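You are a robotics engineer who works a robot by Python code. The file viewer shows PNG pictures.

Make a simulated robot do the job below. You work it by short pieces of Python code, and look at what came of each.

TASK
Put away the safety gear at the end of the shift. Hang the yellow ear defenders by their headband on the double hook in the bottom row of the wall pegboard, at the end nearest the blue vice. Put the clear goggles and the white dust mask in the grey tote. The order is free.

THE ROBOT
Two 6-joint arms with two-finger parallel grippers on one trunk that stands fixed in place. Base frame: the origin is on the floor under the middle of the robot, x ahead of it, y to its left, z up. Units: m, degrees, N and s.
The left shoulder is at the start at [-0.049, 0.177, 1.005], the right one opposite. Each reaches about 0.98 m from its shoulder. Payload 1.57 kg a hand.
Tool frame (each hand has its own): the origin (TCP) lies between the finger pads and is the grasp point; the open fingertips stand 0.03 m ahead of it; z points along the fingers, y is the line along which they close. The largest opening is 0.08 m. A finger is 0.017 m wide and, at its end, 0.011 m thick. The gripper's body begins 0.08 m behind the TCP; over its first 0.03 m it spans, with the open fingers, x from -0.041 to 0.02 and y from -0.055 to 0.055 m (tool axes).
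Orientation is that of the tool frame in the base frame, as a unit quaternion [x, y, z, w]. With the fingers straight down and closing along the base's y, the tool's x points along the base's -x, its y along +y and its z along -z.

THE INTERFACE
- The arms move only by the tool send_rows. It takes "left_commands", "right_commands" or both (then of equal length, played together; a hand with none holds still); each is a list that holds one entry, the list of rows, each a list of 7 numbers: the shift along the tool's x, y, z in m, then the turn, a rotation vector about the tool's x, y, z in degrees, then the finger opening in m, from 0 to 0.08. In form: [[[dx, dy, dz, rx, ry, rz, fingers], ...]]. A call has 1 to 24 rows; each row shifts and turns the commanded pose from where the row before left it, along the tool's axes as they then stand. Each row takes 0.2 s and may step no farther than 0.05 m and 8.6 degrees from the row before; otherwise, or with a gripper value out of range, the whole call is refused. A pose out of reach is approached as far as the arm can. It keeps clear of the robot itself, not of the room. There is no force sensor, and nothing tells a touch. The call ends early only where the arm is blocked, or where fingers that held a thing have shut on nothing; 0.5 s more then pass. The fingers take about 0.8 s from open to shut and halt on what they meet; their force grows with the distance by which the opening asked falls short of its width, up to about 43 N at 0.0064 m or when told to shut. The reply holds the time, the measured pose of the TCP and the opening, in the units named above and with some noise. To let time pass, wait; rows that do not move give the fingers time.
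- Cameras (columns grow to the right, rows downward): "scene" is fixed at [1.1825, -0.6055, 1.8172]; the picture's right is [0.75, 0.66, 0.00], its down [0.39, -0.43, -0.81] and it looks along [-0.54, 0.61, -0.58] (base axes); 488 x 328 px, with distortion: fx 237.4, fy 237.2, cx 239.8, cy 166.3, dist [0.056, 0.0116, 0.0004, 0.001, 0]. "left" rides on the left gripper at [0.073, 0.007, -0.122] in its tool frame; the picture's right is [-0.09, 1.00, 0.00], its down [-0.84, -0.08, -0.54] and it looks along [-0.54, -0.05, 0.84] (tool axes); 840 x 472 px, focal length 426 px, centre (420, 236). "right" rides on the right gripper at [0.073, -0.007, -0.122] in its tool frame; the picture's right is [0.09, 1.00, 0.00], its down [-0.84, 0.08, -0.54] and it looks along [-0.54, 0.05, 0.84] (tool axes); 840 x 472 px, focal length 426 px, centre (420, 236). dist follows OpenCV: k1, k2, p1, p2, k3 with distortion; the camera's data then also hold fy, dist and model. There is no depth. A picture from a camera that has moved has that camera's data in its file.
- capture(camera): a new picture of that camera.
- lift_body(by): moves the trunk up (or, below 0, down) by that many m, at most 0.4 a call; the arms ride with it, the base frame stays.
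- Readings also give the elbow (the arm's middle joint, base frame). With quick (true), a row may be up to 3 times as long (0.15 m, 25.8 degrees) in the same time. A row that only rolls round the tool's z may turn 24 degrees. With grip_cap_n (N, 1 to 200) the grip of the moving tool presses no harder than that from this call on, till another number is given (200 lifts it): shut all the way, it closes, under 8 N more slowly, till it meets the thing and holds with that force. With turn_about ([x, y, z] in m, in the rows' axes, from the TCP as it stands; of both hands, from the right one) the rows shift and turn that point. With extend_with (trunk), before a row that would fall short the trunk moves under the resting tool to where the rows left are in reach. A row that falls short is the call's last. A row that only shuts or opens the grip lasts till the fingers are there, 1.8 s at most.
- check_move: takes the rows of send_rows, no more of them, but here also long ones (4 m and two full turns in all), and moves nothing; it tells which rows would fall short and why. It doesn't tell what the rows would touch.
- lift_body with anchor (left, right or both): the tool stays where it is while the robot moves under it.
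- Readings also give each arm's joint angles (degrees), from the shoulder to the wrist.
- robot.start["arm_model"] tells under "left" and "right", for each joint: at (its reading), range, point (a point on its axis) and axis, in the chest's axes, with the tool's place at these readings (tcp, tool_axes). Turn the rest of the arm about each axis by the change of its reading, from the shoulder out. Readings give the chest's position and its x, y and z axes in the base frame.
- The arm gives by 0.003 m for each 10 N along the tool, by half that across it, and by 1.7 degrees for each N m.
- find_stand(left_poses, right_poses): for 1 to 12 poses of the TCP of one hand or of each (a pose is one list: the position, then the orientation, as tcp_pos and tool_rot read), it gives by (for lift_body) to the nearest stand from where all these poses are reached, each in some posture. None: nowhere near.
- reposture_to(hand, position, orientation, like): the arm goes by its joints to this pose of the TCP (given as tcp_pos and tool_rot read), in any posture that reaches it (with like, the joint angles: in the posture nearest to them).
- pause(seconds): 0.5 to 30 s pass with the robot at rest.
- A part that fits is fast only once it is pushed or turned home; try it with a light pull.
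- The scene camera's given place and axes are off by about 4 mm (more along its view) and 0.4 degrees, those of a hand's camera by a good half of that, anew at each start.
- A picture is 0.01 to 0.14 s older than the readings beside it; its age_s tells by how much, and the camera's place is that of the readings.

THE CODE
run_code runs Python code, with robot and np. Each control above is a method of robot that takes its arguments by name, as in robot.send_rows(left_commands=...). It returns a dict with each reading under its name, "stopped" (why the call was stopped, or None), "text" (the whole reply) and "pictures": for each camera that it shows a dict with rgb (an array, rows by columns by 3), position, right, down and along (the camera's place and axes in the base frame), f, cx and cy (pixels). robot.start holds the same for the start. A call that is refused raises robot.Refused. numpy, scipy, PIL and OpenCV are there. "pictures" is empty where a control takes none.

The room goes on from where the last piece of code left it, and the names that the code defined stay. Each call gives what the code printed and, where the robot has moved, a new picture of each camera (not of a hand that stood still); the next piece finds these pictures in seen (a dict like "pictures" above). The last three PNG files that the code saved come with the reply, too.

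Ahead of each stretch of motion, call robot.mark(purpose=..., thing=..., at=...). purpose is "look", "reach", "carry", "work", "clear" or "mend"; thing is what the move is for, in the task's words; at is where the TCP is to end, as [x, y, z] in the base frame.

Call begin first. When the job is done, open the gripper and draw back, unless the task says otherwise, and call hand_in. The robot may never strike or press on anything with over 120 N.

Request:
begin()

```text
The code runs in /workdir/runs/start0.
t: 0.0
left_tcp_pos: [0.4839, 0.177, 1.1822]
left_tool_rot: [0.0, 1.0, 0.0, 0.0]
left_width: 0.0801
left_joint angles: [0.0, 14.8, 0.0, 65.5, 0.0, 82.5, 0.0]
left_elbow: [0.082, 0.1777, 1.322]
right_tcp_pos: [0.3797, -0.1762, 1.1806]
right_tool_rot: [0.0, 1.0, 0.0, 0.0]
right_width: 0.0799
right_joint angles: [0.0, -4.3, 0.0, 70.4, 0.0, 82.5, 0.0]
right_elbow: [-0.0298, -0.177, 1.3497]
trunk travel left (down, up): [-0.286, 0.041]
chest position: [-0.0778, 0.0002, 1.0087]
chest axes: [[0.9914, 0.0, -0.1307], [0.0, 1.0, 0.0], [0.1307, 0.0, 0.9914]]
at 0 s; pictures: scene, right, left
```

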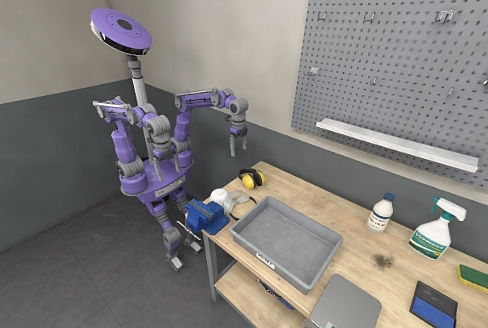

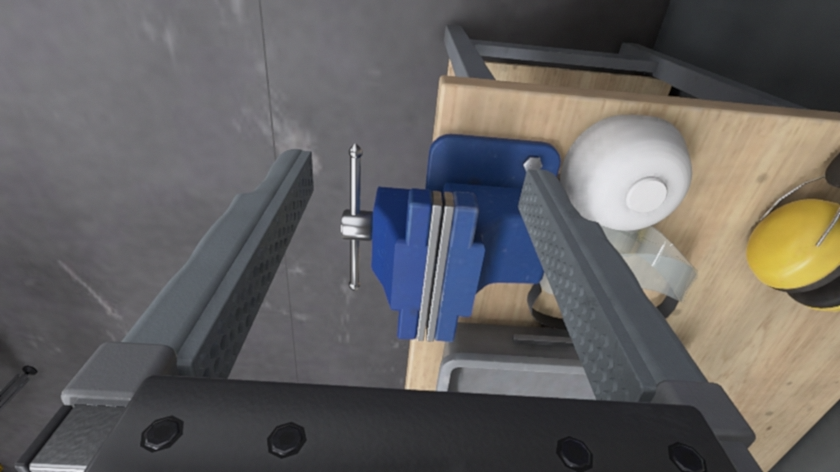

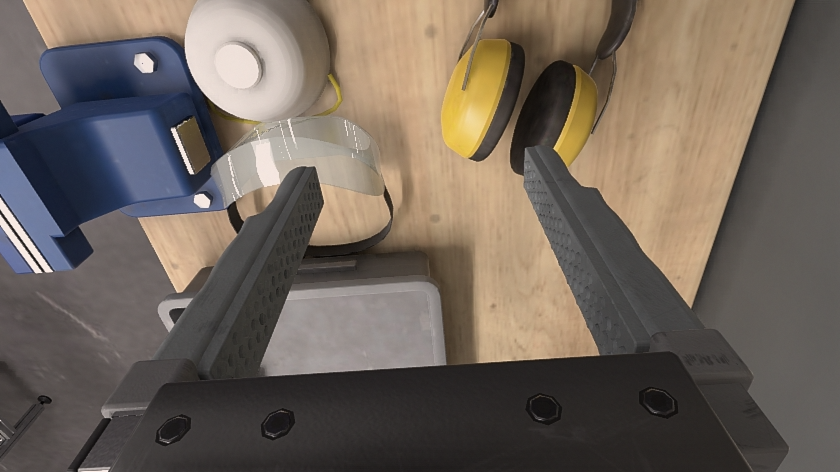

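```python
import cv2, json
from PIL import Image
print({k:(type(v)) for k,v in robot.start.items()})
print(robot.start['text'])
print(robot.start['arm_model'])
P=robot.start['pictures']
for c,p in P.items():
    print(c,{k:v for k,v in p.items() if k!='rgb'})
    Image.fromarray(p['rgb']).save(f'{c}0.png')
im=Image.fromarray(P['scene']['rgb'])
im.resize((488*3,328*3),Image.LANCZOS).save('s3.png')
im.crop((280,0,488,190)).resize((208*6,190*6),Image.LANCZOS).save('s_peg.png')
im.crop((170,140,360,310)).resize((190*6,170*6),Image.LANCZOS).save('s_b.png')
```

```text
{'stopped': <class 'NoneType'>, 'text': <class 'str'>, 't': <class 'float'>, 'left_tcp_pos': <class 'list'>, 'left_tool_rot': <class 'list'>, 'left_width': <class 'float'>, 'left_joint angles': <class 'list'>, 'left_elbow': <class 'list'>, 'right_tcp_pos': <class 'list'>, 'right_tool_rot': <class 'list'>, 'right_width': <class 'float'>, 'right_joint angles': <class 'list'>, 'right_elbow': <class 'list'>, 'trunk travel left (down, up)': <class 'list'>, 'chest position': <class 'list'>, 'chest axes': <class 'list'>, 'pictures': <class 'dict'>, 'arm_model': <class 'dict'>}
t: 0.0
left_tcp_pos: [0.4839, 0.177, 1.1822]
left_tool_rot: [0.0, 1.0, 0.0, 0.0]
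left_width: 0.0801
left_joint angles: [0.0, 14.8, 0.0, 65.5, 0.0, 82.5, 0.0]
left_elbow: [0.082, 0.1777, 1.322]
right_tcp_pos: [0.3797, -0.1762, 1.1806]
right_tool_rot: [0.0, 1.0, 0.0, 0.0]
right_width: 0.0799
right_joint angles: [0.0, -4.3, 0.0, 70.4, 0.0, 82.5, 0.0]
right_elbow: [-0.0298, -0.177, 1.3497]
trunk travel left (down, up): [-0.286, 0.041]
chest position: [-0.0778, 0.0002, 1.0087]
chest axes: [[0.9914, 0.0, -0.1307], [0.0, 1.0, 0.0], [0.1307, 0.0, 0.9914]]
{'left': {'at': [0.02, 14.78, 0.0, 65.47, 0.0, 82.47, -0.03], 'range': [[-129.0, 129.0], [-52.0, 84.0], [0.0, 0.0], [28.0, 167.0], [-164.0, 164.0], [-115.0, 115.0], [-172.0, 172.0]], 'point': [[0.03, 0.1766, -0.1619], [0.03, 0.1766, 0.0], [0.0563, 0.1766, 0.0996], [0.1176, 0.1766, 0.3318], [0.4058, 0.1767, 0.4634], [0.5058, 0.1768, 0.4634], [0.5143, 0.1768, 0.3989]], 'axis': [[0.0, 0.0, 1.0], [0.0, 0.0, 0.0], [0.0, 0.0, 0.0], [0.0, 0.0, 0.0], [-1.0, -0.0004, 0.0], [-0.0004, 1.0, -0.0001], [-0.131, 0.0, 0.9914]], 'slides': [False, False, False, False, False, False, False], 'tcp': [0.5346, 0.1768, 0.2453], 'tool_axes': [[-0.9914, 0.0, -0.131], [0.0, 1.0, 0.0], [0.131, 0.0, -0.9914]]}, 'right': {'at': [0.0, -4.26, 0.0, 70.39, -0.01, 82.46, 0.01], 'range': [[-129.0, 129.0], [-52.0, 84.0], [0.0, 0.0], [28.0, 167.0], [-164.0, 164.0], [-115.0, 115.0], [-172.0, 172.0]], 'point': [[0.03, -0.1766, -0.1619], [0.03, -0.1766, 0.0], [0.0224, -0.1766, 0.1027], [0.0045, -0.1766, 0.3423], [0.3029, -0.1766, 0.4486], [0.4029, -0.1766, 0.4486], [0.4114, -0.1766, 0.3841]], 'axis': [[0.0, 0.0, -1.0], [0.0, 0.0, 0.0], [0.0, 0.0, 0.0], [0.0, 0.0, 0.0], [1.0, 0.0, 0.0], [0.0, 1.0, -0.0001], [0.1311, -0.0001, -0.9914]], 'slides': [False, False, False, False, False, False, False], 'tcp': [0.4318, -0.1766, 0.2305], 'tool_axes': [[-0.9914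, 0.0001, -0.1311], [0.0001, 1.0, -0.0001], [0.1311, -0.0001, -0.9914]]}}
scene {'position': array([ 1.1825, -0.6055,  1.8172]), 'right': array([0.7476, 0.6641, 0.    ]), 'down': array([ 0.385 , -0.4334, -0.8148]), 'along': array([-0.5412,  0.6092, -0.5797]), 'f': 237.4, 'cx': 239.8, 'cy': 166.3, 'fy': 237.2, 'dist': array([0.056 , 0.0116, 0.0004, 0.001 , 0.    ]), 'model': 'radial', 'age_s': 0.093}
right {'position': array([ 0.3071, -0.1845,  1.3007]), 'right': array([-9.170e-02,  9.958e-01, -1.000e-04]), 'down': array([0.8361, 0.0771, 0.5432]), 'along': array([ 0.541 ,  0.0498, -0.8396]), 'f': 425.5, 'cx': 420.0, 'cy': 236.0, 'age_s': 0.109}
left {'position': array([0.4098, 0.1833, 1.3049]), 'right': array([9.110e-02, 9.958e-01, 6.000e-04]), 'down': array([ 0.8374, -0.0769,  0.5412]), 'along': array([ 0.539 , -0.0487, -0.8409]), 'f': 425.5, 'cx': 420.0, 'cy': 236.0, 'age_s': 0.103}
at 0 s; pictures: s3.png, s_peg.png, s_b.png
```

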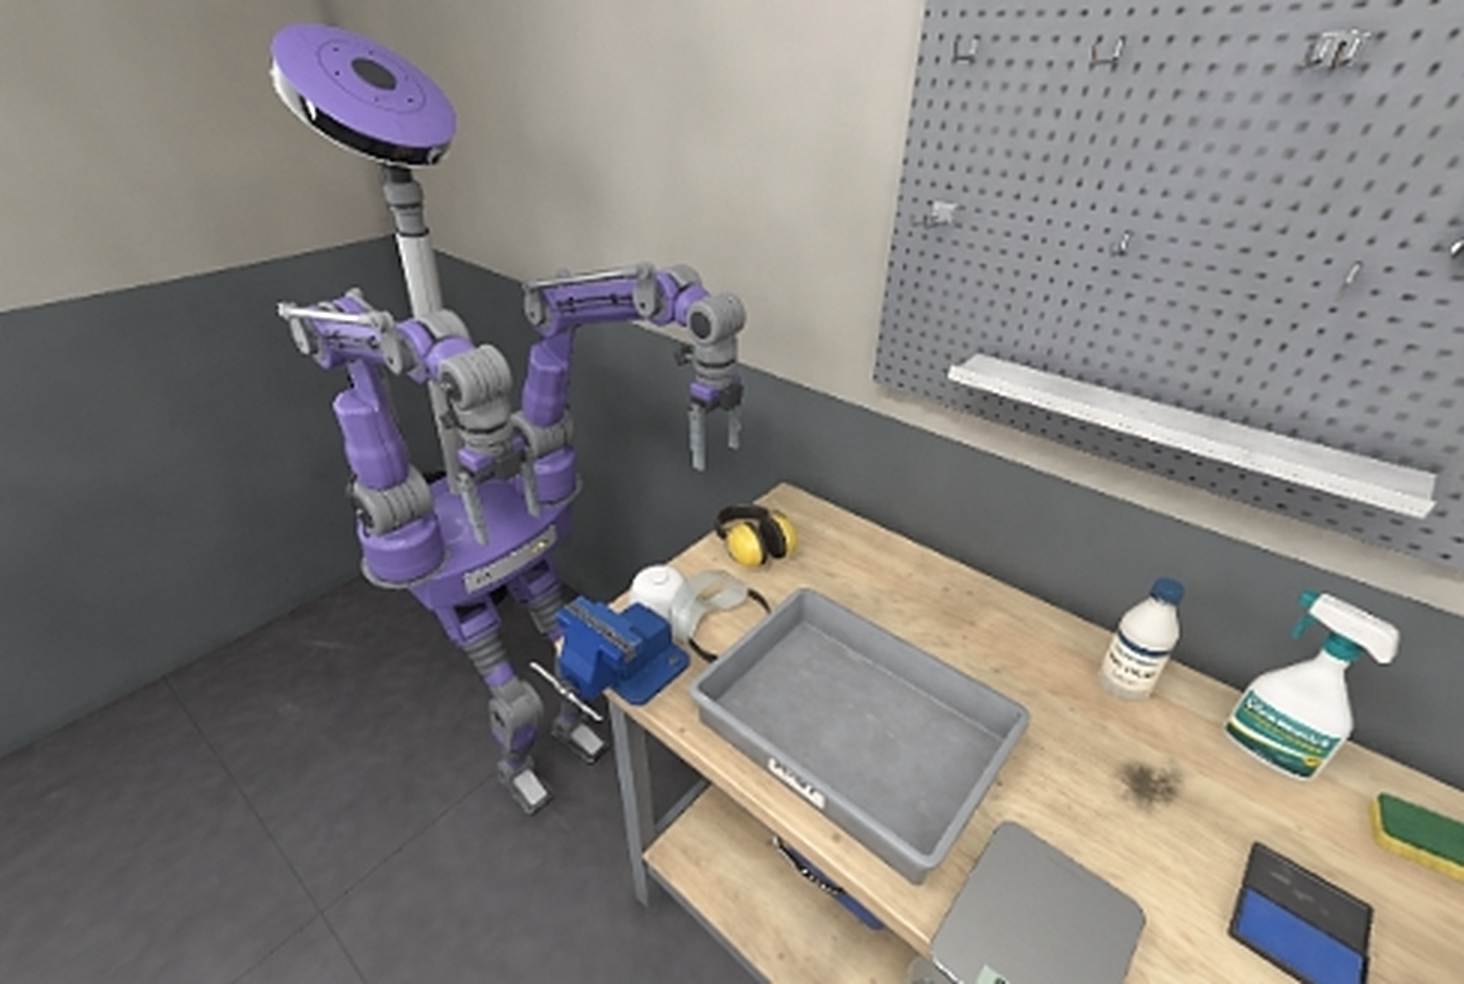

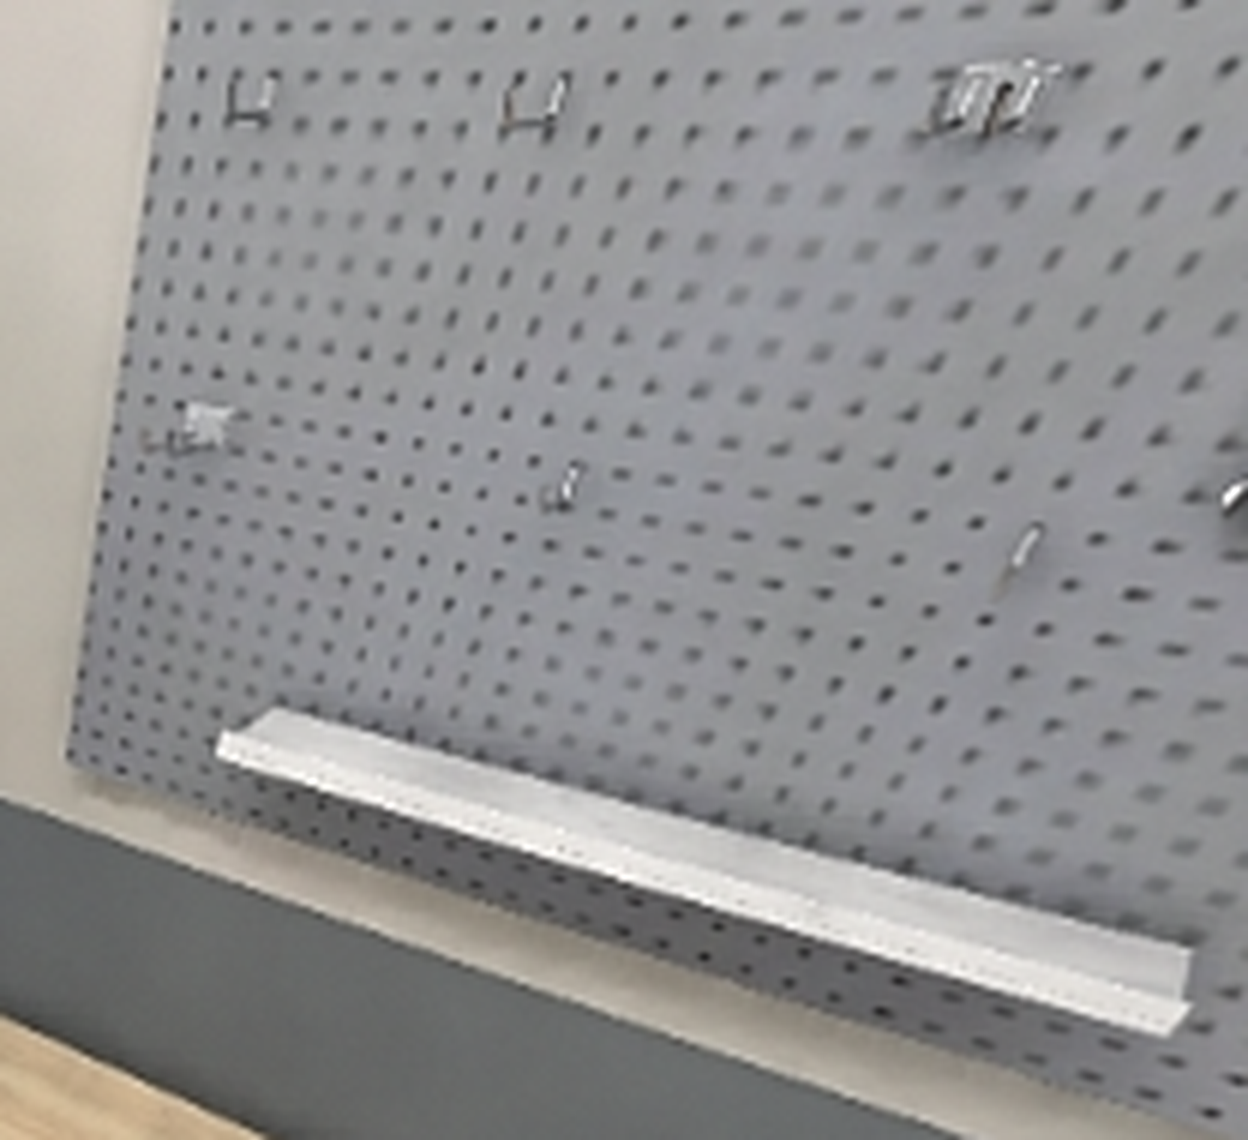

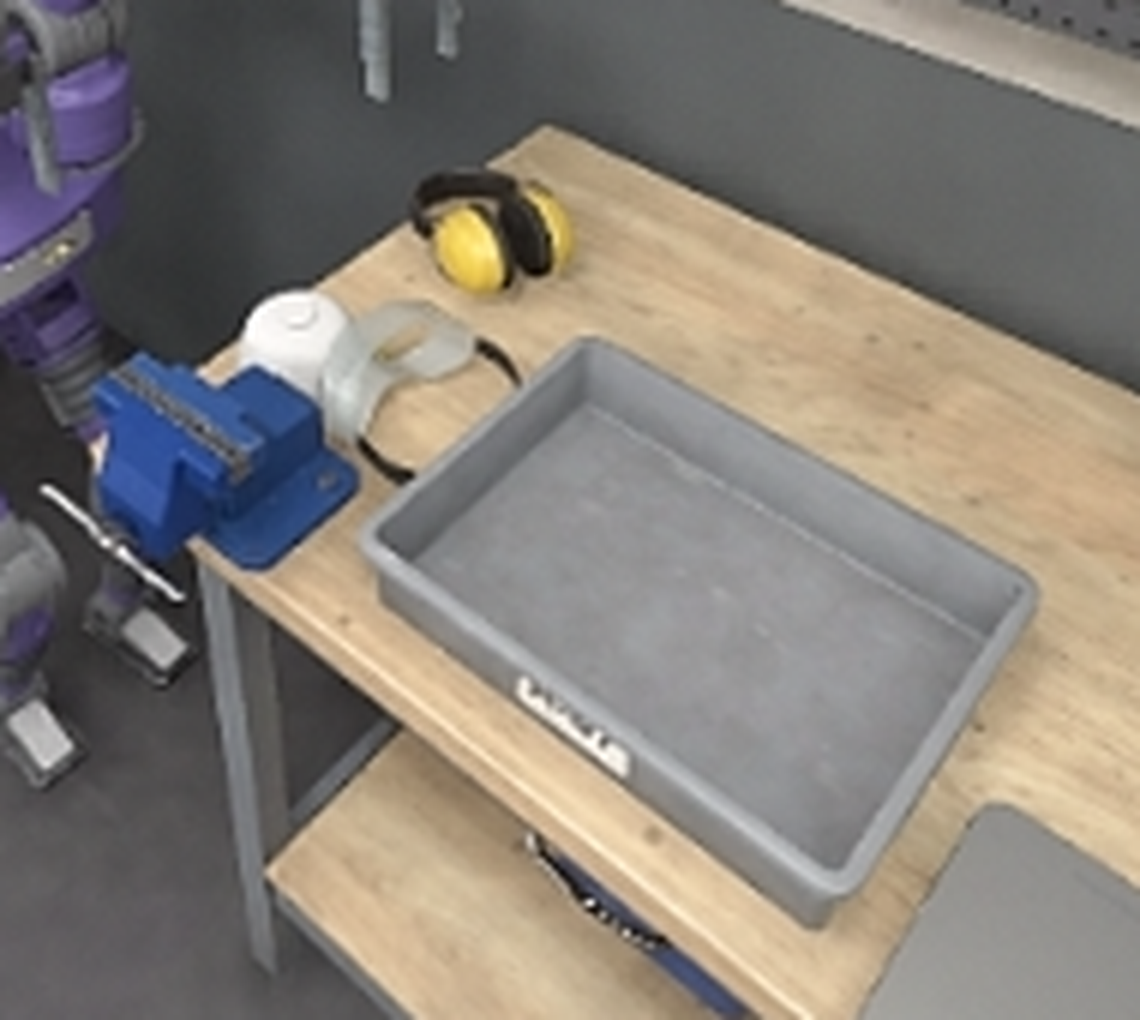

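```python
from scipy.spatial.transform import Rotation as Rot, Slerp
from PIL import ImageDraw
def ray(p,u,v):
    fx=p['f']; fy=p.get('fy',fx)
    if 'dist' in p and p['dist'] is not None:
        K=np.array([[fx,0,p['cx']],[0,fy,p['cy']],[0,0,1.]])
        x,y=cv2.undistortPoints(np.array([[[u,v]]],float),K,np.array(p['dist'],float))[0,0]
    else:
        x=(u-p['cx'])/fx;y=(v-p['cy'])/fy
    d=x*np.array(p['right'])+y*np.array(p['down'])+np.array(p['along'])
    return np.array(p['position'],float),d/np.linalg.norm(d)
def proj(p,X):
    X=np.atleast_2d(np.array(X,float))-np.array(p['position'])
    z=X@np.array(p['along']);x=X@np.array(p['right'])/z;y=X@np.array(p['down'])/z
    if 'dist' in p and p['dist'] is not None:
        k1,k2,p1,p2,k3=p['dist'];r2=x*x+y*y;s=1+k1*r2+k2*r2*r2+k3*r2**3
        x,y=x*s+2*p1*x*y+p2*(r2+2*x*x),y*s+p1*(r2+2*y*y)+2*p2*x*y
    return np.stack([p['f']*x+p['cx'],p.get('fy',p['f'])*y+p['cy']],-1).squeeze()
def tri(*obs):
    A=np.zeros((3,3));b=np.zeros(3)
    for p,u,v in obs:
        o,d=ray(p,u,v);M=np.eye(3)-np.outer(d,d);A+=M;b+=M@o
    X=np.linalg.solve(A,b)
    return X.round(4),[ (proj(p,X)-[u,v]).round(1).tolist() for p,u,v in obs]
def onpl(p,u,v,val,ax=2):
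    o,d=ray(p,u,v);return (o+d*(val-o[ax])/d[ax]).round(4)
def zoom(p,box,s,name,step=20,pts=None,gain=1.0):
    a=p['rgb']
    if gain!=1: a=(255*(a/255.)**(1/gain)).astype(np.uint8)
    im=Image.fromarray(a).crop(box).resize((int((box[2]-box[0])*s),int((box[3]-box[1])*s)),Image.BICUBIC)
    d=ImageDraw.Draw(im)
    for u in range((box[0]//step+1)*step,box[2],step):
        X=(u+.5-box[0])*s;d.line([(X,0),(X,8)],fill=(255,0,0));d.text((X+2,8),str(u),fill=(255,0,0))
        for v in range((box[1]//step+1)*step,box[3],step):
            Y=(v+.5-box[1])*s;d.line([(X-2,Y),(X+2,Y)],fill=(255,0,0));d.line([(X,Y-2),(X,Y+2)],fill=(255,0,0))
    for v in range((box[1]//step+1)*step,box[3],step):
        Y=(v+.5-box[1])*s;d.line([(0,Y),(8,Y)],fill=(255,0,0));d.text((10,Y-4),str(v),fill=(255,0,0))
    if pts is not None:
        for q in np.atleast_2d(proj(p,pts)):
            X=(q[0]+.5-box[0])*s;Y=(q[1]+.5-box[1])*s;d.ellipse([X-2,Y-2,X+2,Y+2],fill=(0,255,0))
    im.save(name)
S0,L0,R0=P['scene'],P['left'],P['right']
zoom(L0,(160,0,440,290),4,'a.png')
zoom(R0,(500,70,840,360),3.5,'b.png')
zoom(L0,(420,0,680,200),4,'c.png',gain=1.5)
print('valve',tri((L0,237,65),(R0,647,194),(S0,220,192)))
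print('bolt',tri((L0,145,62),(R0,533,163)))
print('corner',tri((R0,441,77),(S0,184,215)))
```

```text
valve (array([0.4637, 0.0386, 0.9612]), [[0.6, 1.1], [5.2, 1.4], [-0.6, 0.6]])
bolt (array([ 0.461 , -0.0598,  0.9145]), [[0.0, 0.7], [0.3, -0.6]])
corner (array([ 0.3948, -0.1558,  0.8957]), [[1.5, 0.9], [-0.3, 0.1]])
at 0 s; pictures: a.png, b.png, c.png
```

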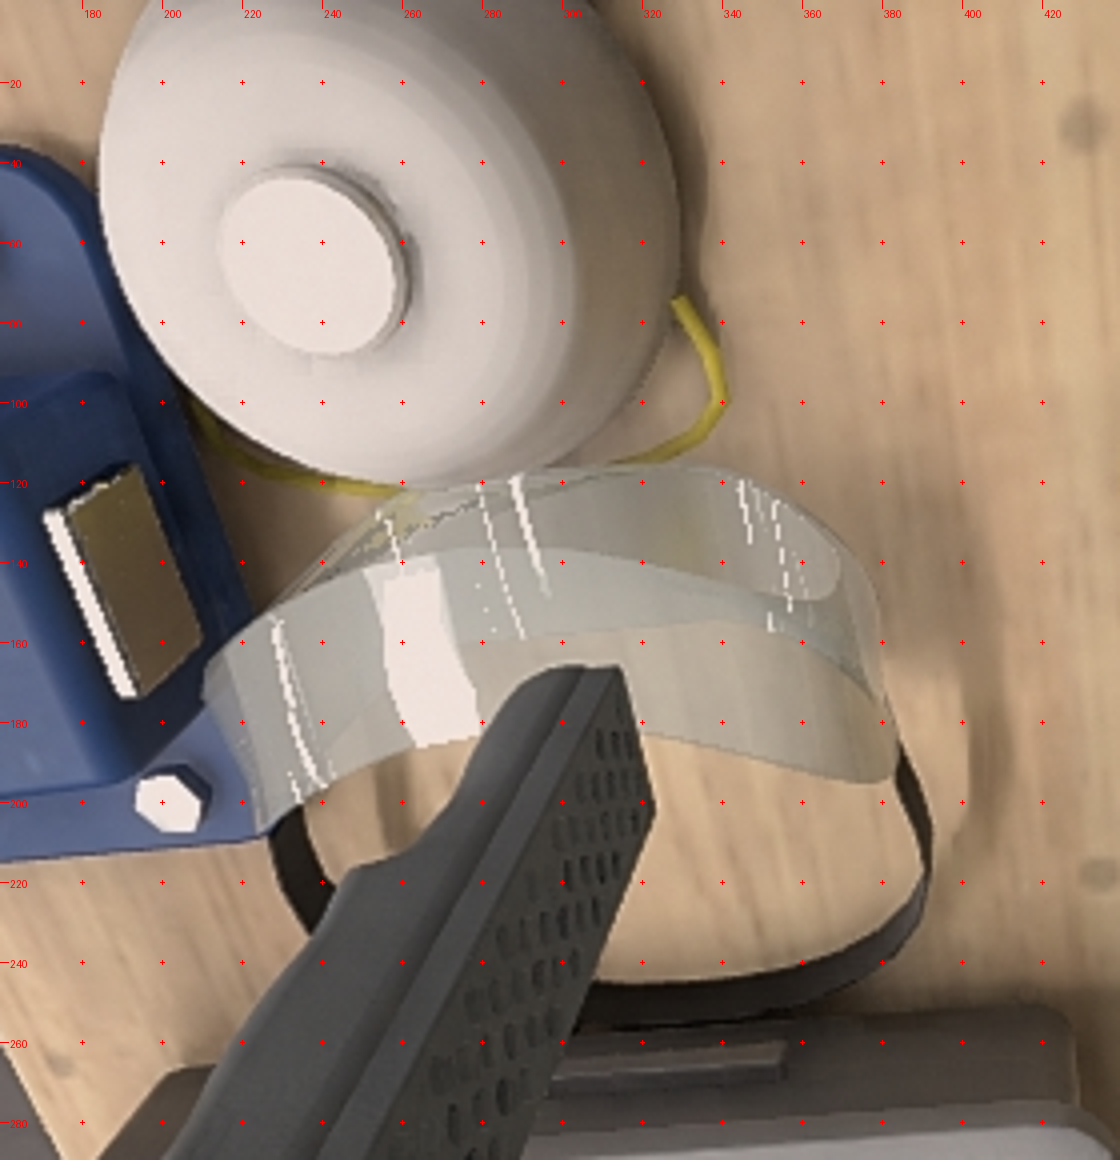

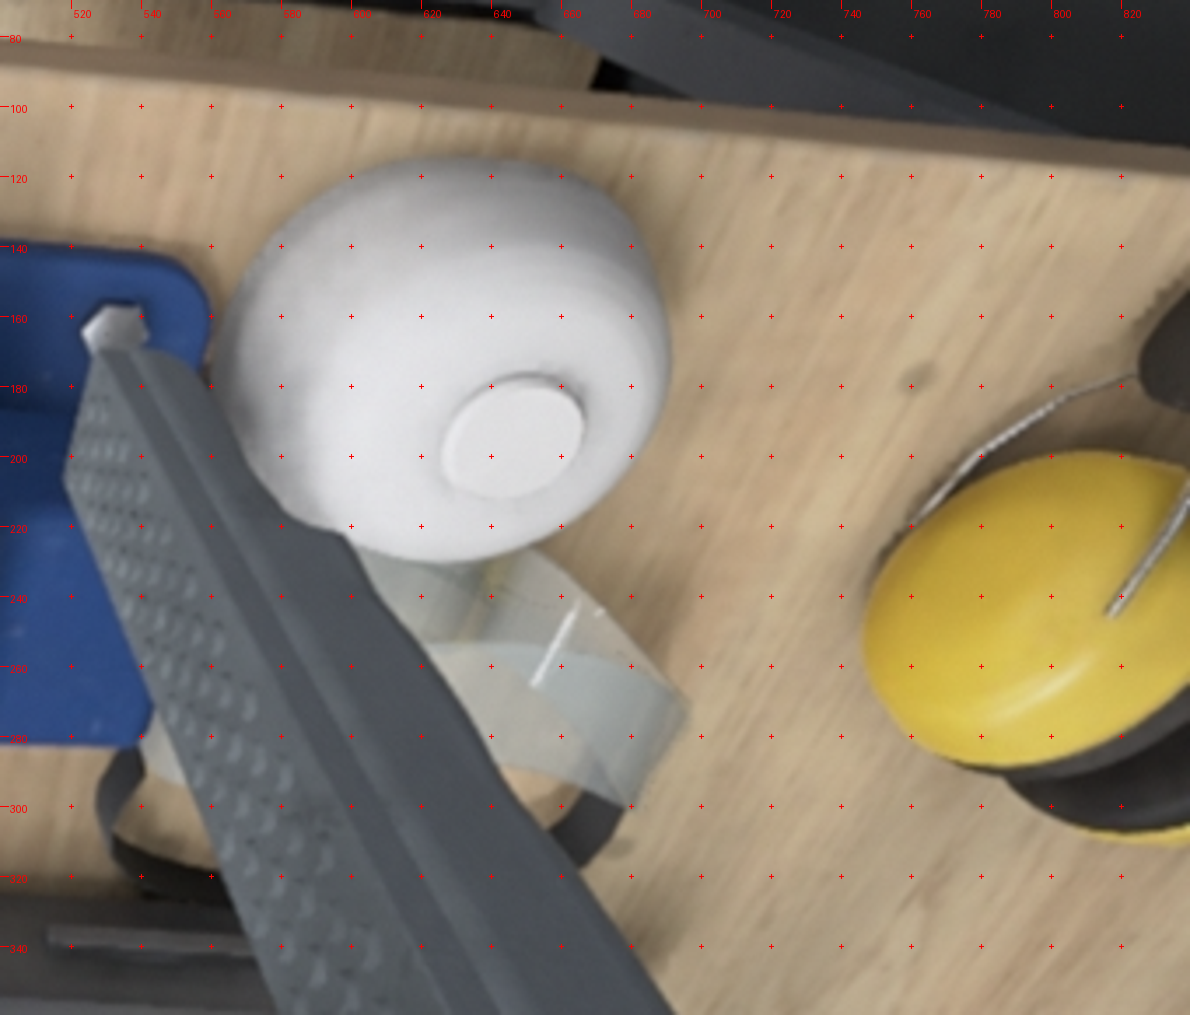

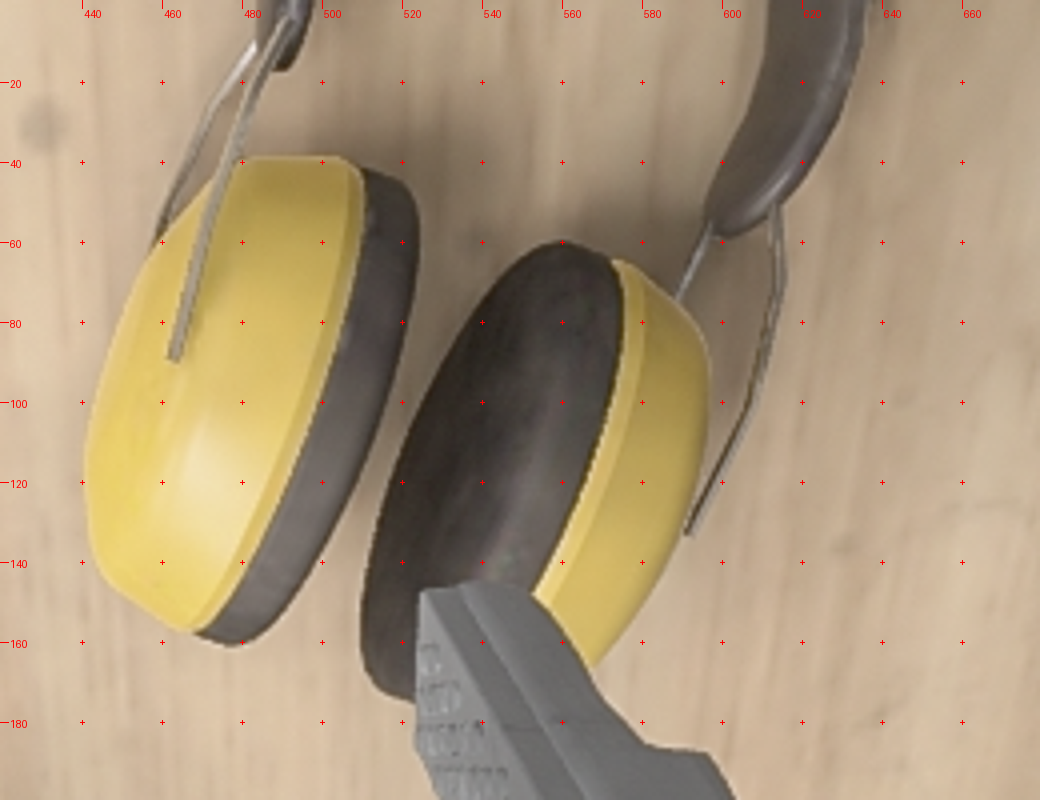

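```python
print('knot',tri((L0,430,31),(R0,761.5,178)))
print('knot2',tri((L0,435,218),(R0,677,311)))
print('wire end',tri((L0,463,89),(R0,817,245)))
print('valve',tri((L0,236.5,66),(R0,646,195)))
print('gog corner',tri((L0,382,194),(R0,696,271)),tri((L0,384,187),(R0,682,301)))
for n,(u,v) in dict(corner=(261,161),e1=(360,206),e2=(487,264)).items(): print(n,onpl(S0,u,v,.9))
for n,(u,v) in dict(e1=(795,0),e2=(693,305)).items(): print(n,onpl(L0,u,v,.9))
for n,(u,v) in dict(e1=(441,83),e2=(839,120),e3=(407,385)).items(): print(n,onpl(R0,u,v,.9))
# averaged scene image
ims=[robot.capture(camera='scene')['pictures']['scene']['rgb'].astype(float) for i in range(8)]
SA=dict(S0);SA['rgb']=np.mean(ims,0).astype(np.uint8)
zoom(SA,(290,55,335,90),24,'a.png',step=5)
zoom(SA,(200,155,280,230),14,'b.png',step=10)
zoom(SA,(220,185,350,300),9,'c.png',step=10)
```

```text
knot (array([0.4623, 0.1873, 0.8958]), [[-0.3, 1.8], [0.9, -1.2]])
knot2 (array([0.6515, 0.1782, 0.8947]), [[-0.1, 0.8], [0.2, -0.6]])
wire end (array([0.4956, 0.2087, 0.9686]), [[-0.3, 1.5], [0.8, -1.0]])
valve (array([0.4649, 0.0358, 0.9569]), [[-0.0, 1.1], [0.4, -0.8]])
gog corner (array([0.5731, 0.1345, 0.9439]), [[1.3, -17.3], [-4.3, 14.3]]) (array([0.5887, 0.1321, 0.9449]), [[-1.0, 5.4], [1.9, -4.3]])
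corner [0.3934 0.5022 0.9   ]
e1 [1.0462 0.5104 0.9   ]
e2 [1.5206 0.5115 0.9   ]
e1 [0.4648 0.4927 0.9   ]
e2 [0.8042 0.4941 0.9   ]
e1 [ 0.3984 -0.1569  0.9   ]
e2 [0.3975 0.225  0.9   ]
e3 [ 0.8233 -0.1559  0.9   ]
at 0 s; pictures: a.png, b.png, c.png
```

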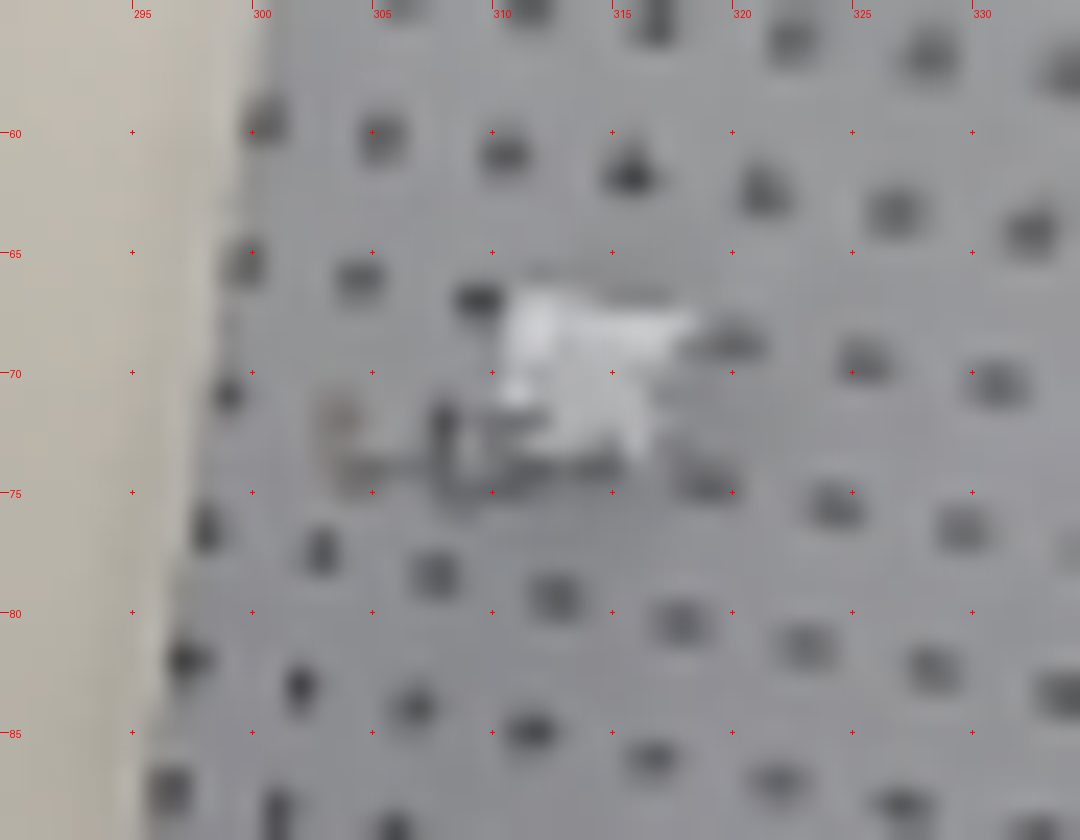

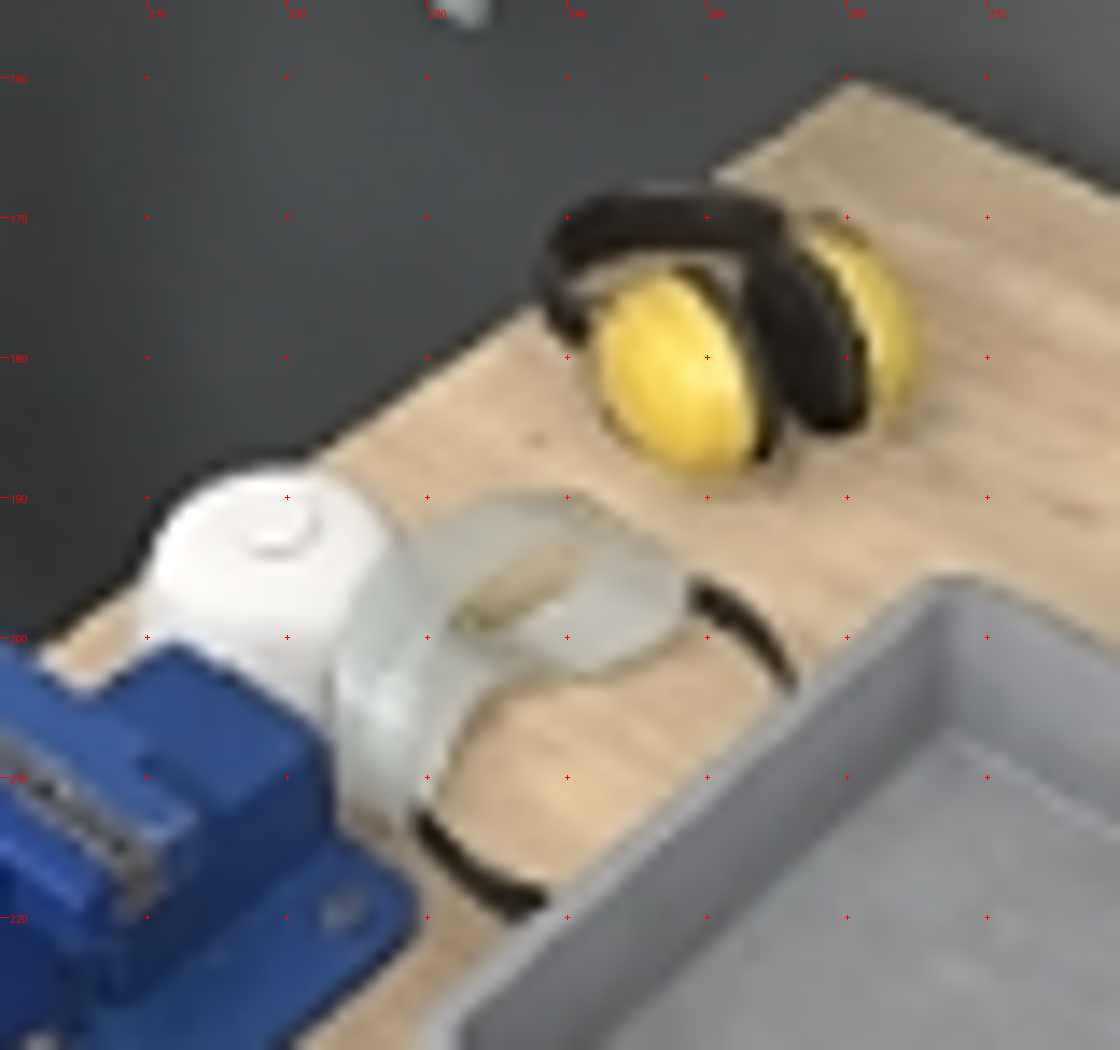

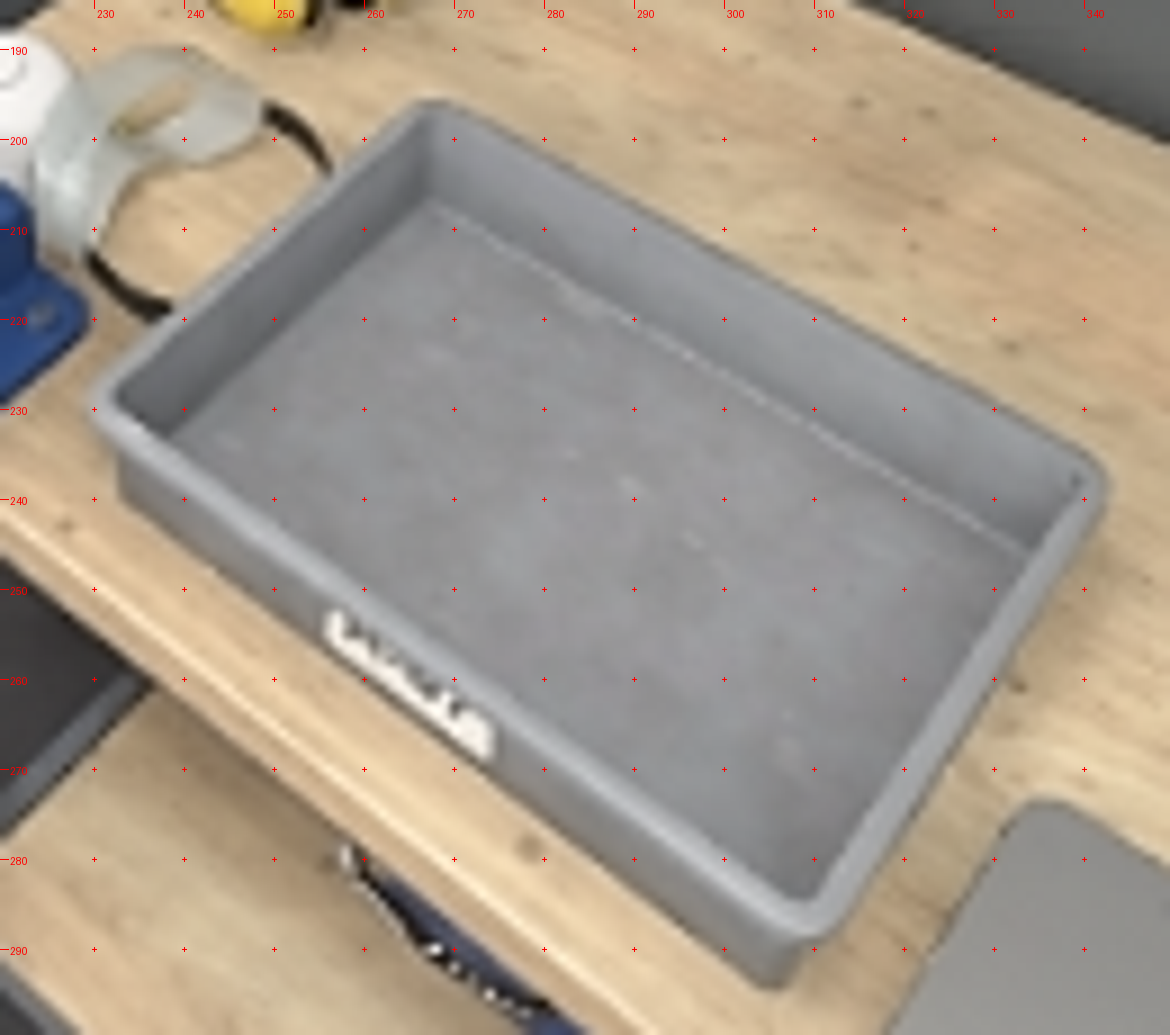

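```python
for Y in (.47,.49,.51):
    print('Y',Y)
    for n,(u,v) in dict(h1=(305.4,60.3),h2=(310.5,61),h3=(332.4,64.2),h4=(302,83),pl_tl=(310.5,66.5),pl_tr=(318,67.5),pl_br=(316.5,73.5),bl=(291,127),shelfTL=(325.5,118),shelfTR=(478,158)).items(): print(' ',n,onpl(S0,u,v,Y,1))
for Y in (.40,.42,.44):
    print(Y,[onpl(S0,u,v,Y,1) for u,v in [(303.5,71.3),(304,74.5),(308,71.3),(308.4,75.3),(316,123.5)]])
print('tote',tri((S0,267,196),(L0,438,283)),tri((S0,229.5,230),(L0,160,300),(R0,441,359)))
for u,v in [(267,195.5),(343,238),(310,288.5),(229.5,230)]: print(onpl(S0,u,v,.97))
print('band')
for z in (.92,.94,.96): print([onpl(S0,u,v,z) for u,v in [(238.5,174),(239.5,171),(243,168.3),(248,168),(255,169.5)]])
for z in (.9,.92,.94,.96): print([onpl(L0,u,v,z) for u,v in [(490,17),(600,58),(613,52),(592,133),(492,5)]])
```

```text
Y 0.47
  h1 [0.6258 0.47   1.5745]
  h2 [0.6511 0.47   1.5748]
  h3 [0.7527 0.47   1.5749]
  h4 [0.6268 0.47   1.4748]
  pl_tl [0.6557 0.47   1.5525]
  pl_tr [0.692  0.47   1.5534]
  pl_br [0.6904 0.47   1.528 ]
  bl [0.6021 0.47   1.2355]
  shelfTL [0.7773 0.47   1.3387]
  shelfTR [1.3134 0.47   1.3422]
Y 0.49
  h1 [0.6154 0.49   1.57  ]
  h2 [0.6412 0.49   1.5703]
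  h3 [0.7447 0.49   1.5704]
  h4 [0.6165 0.49   1.4684]
  pl_tl [0.6459 0.49   1.5476]
  pl_tr [0.6829 0.49   1.5485]
  pl_br [0.6812 0.49   1.5226]
  bl [0.5913 0.49   1.2247]
  shelfTL [0.7697 0.49   1.3298]
  shelfTR [1.3158 0.49   1.3333]
Y 0.51
  h1 [0.6051 0.51   1.5655]
  h2 [0.6313 0.51   1.5658]
  h3 [0.7367 0.51   1.5658]
  h4 [0.6062 0.51   1.462 ]
  pl_tl [0.6361 0.51   1.5427]
  pl_tr [0.6737 0.51   1.5436]
  pl_br [0.6721 0.51   1.5172]
  bl [0.5805 0.51   1.2138]
  shelfTL [0.7622 0.51   1.3209]
  shelfTR [1.3182 0.51   1.3245]
0.4 [array([0.6613, 0.4   , 1.5463]), array([0.6661, 0.4   , 1.5338]), array([0.6824, 0.4   , 1.5495]), array([0.6874, 0.4   , 1.5339]), array([0.7658, 0.4   , 1.3315])]
0.42 [array([0.651 , 0.42  , 1.5409]), array([0.6558, 0.42  , 1.5282]), array([0.6724, 0.42  , 1.5442]), array([0.6775, 0.42  , 1.5283]), array([0.7575, 0.42  , 1.3219])]
0.44 [array([0.6406, 0.44  , 1.5355]), array([0.6456, 0.44  , 1.5225]), array([0.6625, 0.44  , 1.5388]), array([0.6677, 0.44  , 1.5226]), array([0.7492, 0.44  , 1.3122])]
tote (array([0.6783, 0.1763, 0.9739]), [[0.1, -0.1], [-0.7, -0.5]]) (array([ 0.6836, -0.118 ,  0.9687]), [[-0.8, 1.1], [-3.3, 3.4], [6.8, -0.7]])
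[0.6735 0.182  0.97  ]
[1.0717 0.1823 0.97  ]
[ 1.0706 -0.1072  0.97  ]
[ 0.6826 -0.112   0.97  ]
band
[array([0.3939, 0.27  , 0.92  ]), array([0.3776, 0.2976, 0.92  ]), array([0.3751, 0.3344, 0.92  ]), array([0.397 , 0.3583, 0.92  ]), array([0.441 , 0.3755, 0.92  ])]
[array([0.4115, 0.2505, 0.94  ]), array([0.3956, 0.2775, 0.94  ]), array([0.3931, 0.3135, 0.94  ]), array([0.4145, 0.3369, 0.94  ]), array([0.4576, 0.3536, 0.94  ])]
[array([0.429, 0.231, 0.96 ]), array([0.4135, 0.2574, 0.96  ]), array([0.4111, 0.2925, 0.96  ]), array([0.432 , 0.3154, 0.96  ]), array([0.4741, 0.3318, 0.96  ])]
[array([0.4543, 0.2393, 0.9   ]), array([0.496 , 0.3369, 0.9   ]), array([0.492 , 0.3477, 0.9   ]), array([0.5653, 0.3385, 0.9   ]), array([0.4454, 0.241 , 0.9   ])]
[array([0.4521, 0.2365, 0.92  ]), array([0.4918, 0.3293, 0.92  ]), array([0.488 , 0.3395, 0.92  ]), array([0.5576, 0.3308, 0.92  ]), array([0.4437, 0.2381, 0.92  ])]
[array([0.4499, 0.2337, 0.94  ]), array([0.4875, 0.3217, 0.94  ]), array([0.4839, 0.3314, 0.94  ]), array([0.5499, 0.3232, 0.94  ]), array([0.4419, 0.2353, 0.94  ])]
[array([0.4477, 0.231 , 0.96  ]), array([0.4832, 0.3141, 0.96  ]), array([0.4798, 0.3233, 0.96  ]), array([0.5422, 0.3155, 0.96  ]), array([0.4401, 0.2324, 0.96  ])]
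at 0 s; pictures: none, as the robot has not moved
```

```python
from scipy import ndimage as ndi
g=SA['rgb'].astype(float).mean(2)
dog=ndi.gaussian_filter(g,3)-ndi.gaussian_filter(g,0.8)
mx=(ndi.maximum_filter(dog,3)==dog)&(dog>7)
pts=[]
for v,u in zip(*np.nonzero(mx)):
    if 2<v<160 and 295<u<485:
        X=onpl(S0,u,v,.475,1)
        if X[0]>.63 and X[2]>1.37:
            w=np.clip(dog[v-1:v+2,u-1:u+2],0,None);yy,xx=np.mgrid[-1:2,-1:2]
            pts.append(onpl(S0,u+(w*xx).sum()/w.sum(),v+(w*yy).sum()/w.sum(),.475,1))
pts=np.array(pts);print(len(pts))
for ax in (0,2):
    ps=np.linspace(.023,.028,501);sc=[abs(np.exp(2j*np.pi*pts[:,ax]/p).mean()) for p in ps];p=ps[np.argmax(sc)]
    print(ax,p,max(sc),'Y if .0254',-.6055+1.0805*.0254/p,'if .025',-.6055+1.0805*.025/p)
def Rfrom(y,z):
    z=np.array(z,float);z/=np.linalg.norm(z);y=np.array(y,float);y-=z*(y@z);y/=np.linalg.norm(y)
    return Rot.from_matrix(np.c_[np.cross(y,z),y,z])
def bandpose(c,u,n,phi,al,rad=.055):
    u=np.array(u,float);n=np.array(n,float);s=np.cross(n,u);ph=np.radians(phi);a=np.radians(al)
    r=u*np.cos(ph)-s*np.sin(ph);t=u*np.sin(ph)+s*np.cos(ph)
    return np.array(c)+rad*r,Rfrom(-r,n*np.cos(a)+t*np.sin(a))
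def pl(p,R): return [float(x) for x in list(p)+list(R.as_quat())]
for phi in (45,60,75):
  for al in (30,40,50,60):
    p,R=bandpose([.672,.435,1.485+.03],[0,0,1],[0,1,0],phi,al)
    r=robot.find_stand(left_poses=[pl(p,R)])
    print(phi,al,p.round(3),r['text'])
print(r)
```

```text
395
0 0.02548 0.9556436825740703 Y if .0254 0.4716075353218211 if .025 0.4546452119309262
2 0.02538 0.9322082492417718 Y if .0254 0.4758514578408194 if .025 0.45882230102442867
45 30 [0.633 0.435 1.554] by: None
45 40 [0.633 0.435 1.554] by: None
45 50 [0.633 0.435 1.554] by: 0.0
45 60 [0.633 0.435 1.554] by: 0.0
60 30 [0.624 0.435 1.543] by: None
60 40 [0.624 0.435 1.543] by: None
60 50 [0.624 0.435 1.543] by: 0.0
60 60 [0.624 0.435 1.543] by: 0.0
75 30 [0.619 0.435 1.529] by: None
75 40 [0.619 0.435 1.529] by: None
75 50 [0.619 0.435 1.529] by: None
75 60 [0.619 0.435 1.529] by: 0.0
{'stopped': None, 'text': 'by: 0.0', 'by': 0.0, 'pictures': {}}
at 0 s; pictures: scene
```

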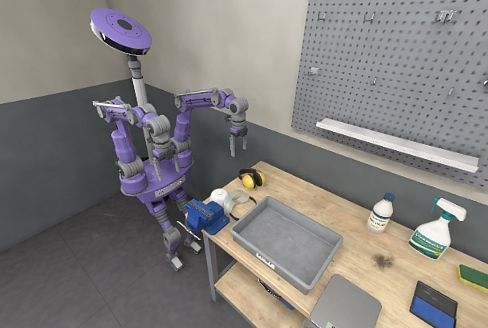

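```python
for hand,y in (('right',-0.02),('right',0.08),('left',0.08)):
  for al in (0,15,30,45):
    out=[]
    for x in (.72,.76,.80,.84,.88,.92):
        a=np.radians(al);R=Rfrom([0,1,0],[np.sin(a),0,-np.cos(a)])
        r=robot.find_stand(**{hand+'_poses':[pl([x,y,.98],R),pl([x,y,1.06],R)]})
        out.append((x,r.get('by')))
    print(hand,y,al,out)
```

```text
right -0.02 0 [(0.72, None), (0.76, None), (0.8, None), (0.84, None), (0.88, None), (0.92, None)]
right -0.02 15 [(0.72, None), (0.76, None), (0.8, None), (0.84, None), (0.88, None), (0.92, None)]
right -0.02 30 [(0.72, 0.0), (0.76, None), (0.8, None), (0.84, None), (0.88, None), (0.92, None)]
right -0.02 45 [(0.72, 0.0), (0.76, 0.0), (0.8, None), (0.84, None), (0.88, None), (0.92, None)]
right 0.08 0 [(0.72, None), (0.76, None), (0.8, None), (0.84, None), (0.88, None), (0.92, None)]
right 0.08 15 [(0.72, None), (0.76, None), (0.8, None), (0.84, None), (0.88, None), (0.92, None)]
right 0.08 30 [(0.72, None), (0.76, None), (0.8, None), (0.84, None), (0.88, None), (0.92, None)]
right 0.08 45 [(0.72, 0.0), (0.76, None), (0.8, None), (0.84, None), (0.88, None), (0.92, None)]
left 0.08 0 [(0.72, None), (0.76, None), (0.8, None), (0.84, None), (0.88, None), (0.92, None)]
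left 0.08 15 [(0.72, None), (0.76, None), (0.8, None), (0.84, None), (0.88, None), (0.92, None)]
left 0.08 30 [(0.72, 0.0), (0.76, None), (0.8, None), (0.84, None), (0.88, None), (0.92, None)]
left 0.08 45 [(0.72, 0.0), (0.76, 0.0), (0.8, None), (0.84, None), (0.88, None), (0.92, None)]
at 0 s; pictures: scene
```

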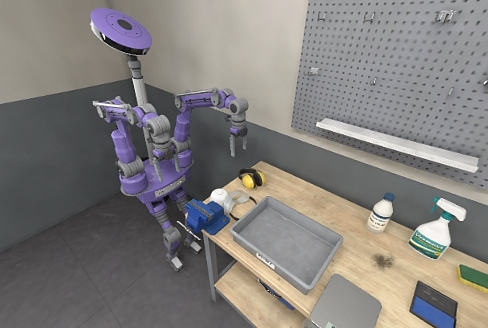

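```python
ST=robot.start
def cur(hand,st=None):
    st=st or ST
    return np.array(st[hand+'_tcp_pos']),Rot.from_quat(st[hand+'_tool_rot'])
def rel(p0,R0,p1,R1,w):
    return [float(x) for x in list(R0.inv().apply(np.array(p1)-p0))+list((R0.inv()*R1).as_rotvec(degrees=True))+[w]]
def chk(hand,poses):
    p,R=cur(hand);rows=[]
    for q,Q in poses:
        rows.append(rel(p,R,q,Q,.05));p,R=np.array(q),Q
    return robot.check_move(**{hand+'_commands':[rows]})
LT=.22;L1=np.hypot(.0876,.3318);L2=np.hypot(.2882,.1316)
def ik(hand,p,R,st=None):
    st=st or ST
    C=np.array(st['chest axes']).T;c=np.array(st['chest position'])
    M=C.T@R.as_matrix();w=C.T@(np.array(p)-c)-LT*M[:,2]-np.array([.03,.1766 if hand=='left' else -.1766,0])
    j1=np.arctan2(w[1],w[0]);rho=np.hypot(w[0],w[1])-.1;D=np.hypot(rho,w[2])
    b=np.arctan2(rho,w[2])
    if D<L1+L2:
        j2=b-np.arccos((L1**2+D*D-L2**2)/(2*L1*D));j4=b+np.arccos((L2**2+D*D-L1**2)/(2*L2*D))
    else: j2=j4=np.nan
    N=Rot.from_euler('z',-j1).as_matrix()@M
    # tool at zero: z along x
    N=N@Rot.from_euler('y',90,degrees=True).as_matrix().T
    e=Rot.from_matrix(N).as_euler('XYX',degrees=True)
    return round(D,4),np.round(np.r_[np.degrees([j1,j2,j4]),e],1)
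print(ik('left',*cur('left')),ik('right',*cur('right')),L1+L2)
a=np.radians(50);R=Rfrom([0,1,0],[np.sin(a),0,-np.cos(a)])
for x in (.78,.8,.81,.82,.83,.84,.86,.9):
    print(x,ik('left',[x,.1,1.],R),chk('left',[([x,.1,1.],R)])['text'])
for al in (40,45,50):
    p,R=bandpose([.672,.435,1.485+.03],[0,0,1],[0,1,0],55,al)
    print(al,ik('left',p,R),chk('left',[(p,R)])['text'])
```

```text
(np.float64(0.5965), array([ 0. , 14.7, 65.4, -0. , 82.5,  0. ])) (np.float64(0.5246), array([ 0. , -4.4, 70.4, -0. , 82.5,  0. ])) 0.659993611677941
0.78 (np.float64(0.5843), array([ -6.9,  41.2,  96.6,  10.7,  33.1, -12.7])) every row is in reach
0.8 (np.float64(0.6035), array([ -6.7,  45.3,  93.1,  10.4,  33.1, -12.3])) every row is in reach
0.81 (np.float64(0.6132), array([ -6.6,  47.6,  91.1,  10.2,  33.1, -12.1])) every row is in reach
0.82 (np.float64(0.6228), array([ -6.5,  50.1,  88.8,  10.1,  33.1, -11.9])) every row is in reach
0.83 (np.float64(0.6325), array([ -6.4,  52.9,  86.2,   9.9,  33. , -11.8])) every row is in reach
0.84 (np.float64(0.6421), array([ -6.3,  56.2,  83. ,   9.8,  33. , -11.6])) every row is in reach
0.86 (np.float64(0.6615), array([ -6.1,   nan,   nan,   9.5,  33. , -11.3])) left hand would fall short: row 1 (row 1: the arm is stretched; short by 0.003 m and 0.0 degrees; no clear posture reaches the last pose from here; it does with the tool turned by [0.0, -30.0, 0.0] degrees about the base axes; with extend_with the robot looks for a place from which the rows are in reach)
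0.9 (np.float64(0.7003), array([ -5.8,   nan,   nan,   9. ,  32.9, -10.7])) left hand would fall short: row 1 (row 1: the arm is stretched; short by 0.096 m and 10.0 degrees; no clear posture reaches the last pose from here; with extend_with the robot looks for a place from which the rows are in reach)
40 (np.float64(0.6663), array([  9.5,   nan,   nan, 128.9,  65.2, 105.5])) left hand would fall short: row 1 (row 1: the arm is stretched; short by 0.42 m and 152.0 degrees; no clear posture reaches the last pose from here; it does with the tool turned by [4.0, 7.0, -13.0] degrees about the base axes; with extend_with the robot looks for a place from which the rows are in reach)
45 (np.float64(0.6542), array([ 11. ,  34.6,  49.7, 134.8,  62.9, 102. ])) left hand would fall short: row 1 (row 1: the arm is stretched; short by 0.42 m and 155.0 degrees; another posture of the arm reaches the last pose; with extend_with the robot looks for a place from which the rows are in reach)
50 (np.float64(0.6437), array([ 12.6,  30.1,  55.6, 141. ,  60.9,  98. ])) left hand would fall short: row 1 (row 1: the arm is stretched; short by 0.421 m and 158.0 degrees; another posture of the arm reaches the last pose; with extend_with the robot looks for a place from which the rows are in reach)
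at 0 s; pictures: scene
```

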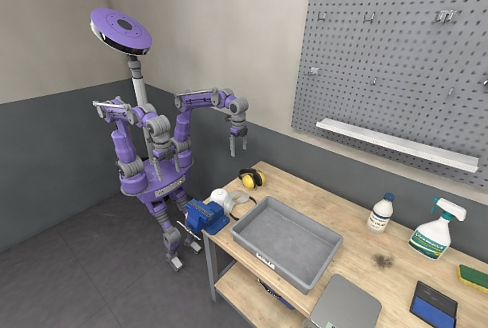

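```python
sh=np.array([0.050,0.177,0.992])
for el in (0,15,30,44,55):
    e=np.radians(el);d=np.array([np.cos(e),0,np.sin(e)])
    R=Rfrom([0,1,0],[.7,0,-.7])
    out=[]
    for D in (.62,.63,.64,.65,.655,.66,.67,.68,.69,.70):
        p=sh+D*d+LT*R.apply([0,0,1])
        out.append((D,robot.find_stand(left_poses=[pl(p,R)])['by']))
    print(el,out)
```

```text
0 [(0.62, 0.0), (0.63, None), (0.64, None), (0.65, None), (0.655, None), (0.66, None), (0.67, None), (0.68, None), (0.69, None), (0.7, None)]
15 [(0.62, 0.0), (0.63, None), (0.64, None), (0.65, None), (0.655, None), (0.66, None), (0.67, None), (0.68, None), (0.69, None), (0.7, None)]
30 [(0.62, 0.0), (0.63, 0.0), (0.64, None), (0.65, None), (0.655, None), (0.66, None), (0.67, None), (0.68, None), (0.69, None), (0.7, None)]
44 [(0.62, 0.0), (0.63, 0.0), (0.64, 0.0), (0.65, 0.0), (0.655, 0.0), (0.66, None), (0.67, None), (0.68, None), (0.69, None), (0.7, None)]
55 [(0.62, 0.0), (0.63, 0.0), (0.64, 0.0), (0.65, 0.0), (0.655, 0.0), (0.66, 0.0), (0.67, None), (0.68, None), (0.69, None), (0.7, None)]
at 0 s; pictures: scene
```

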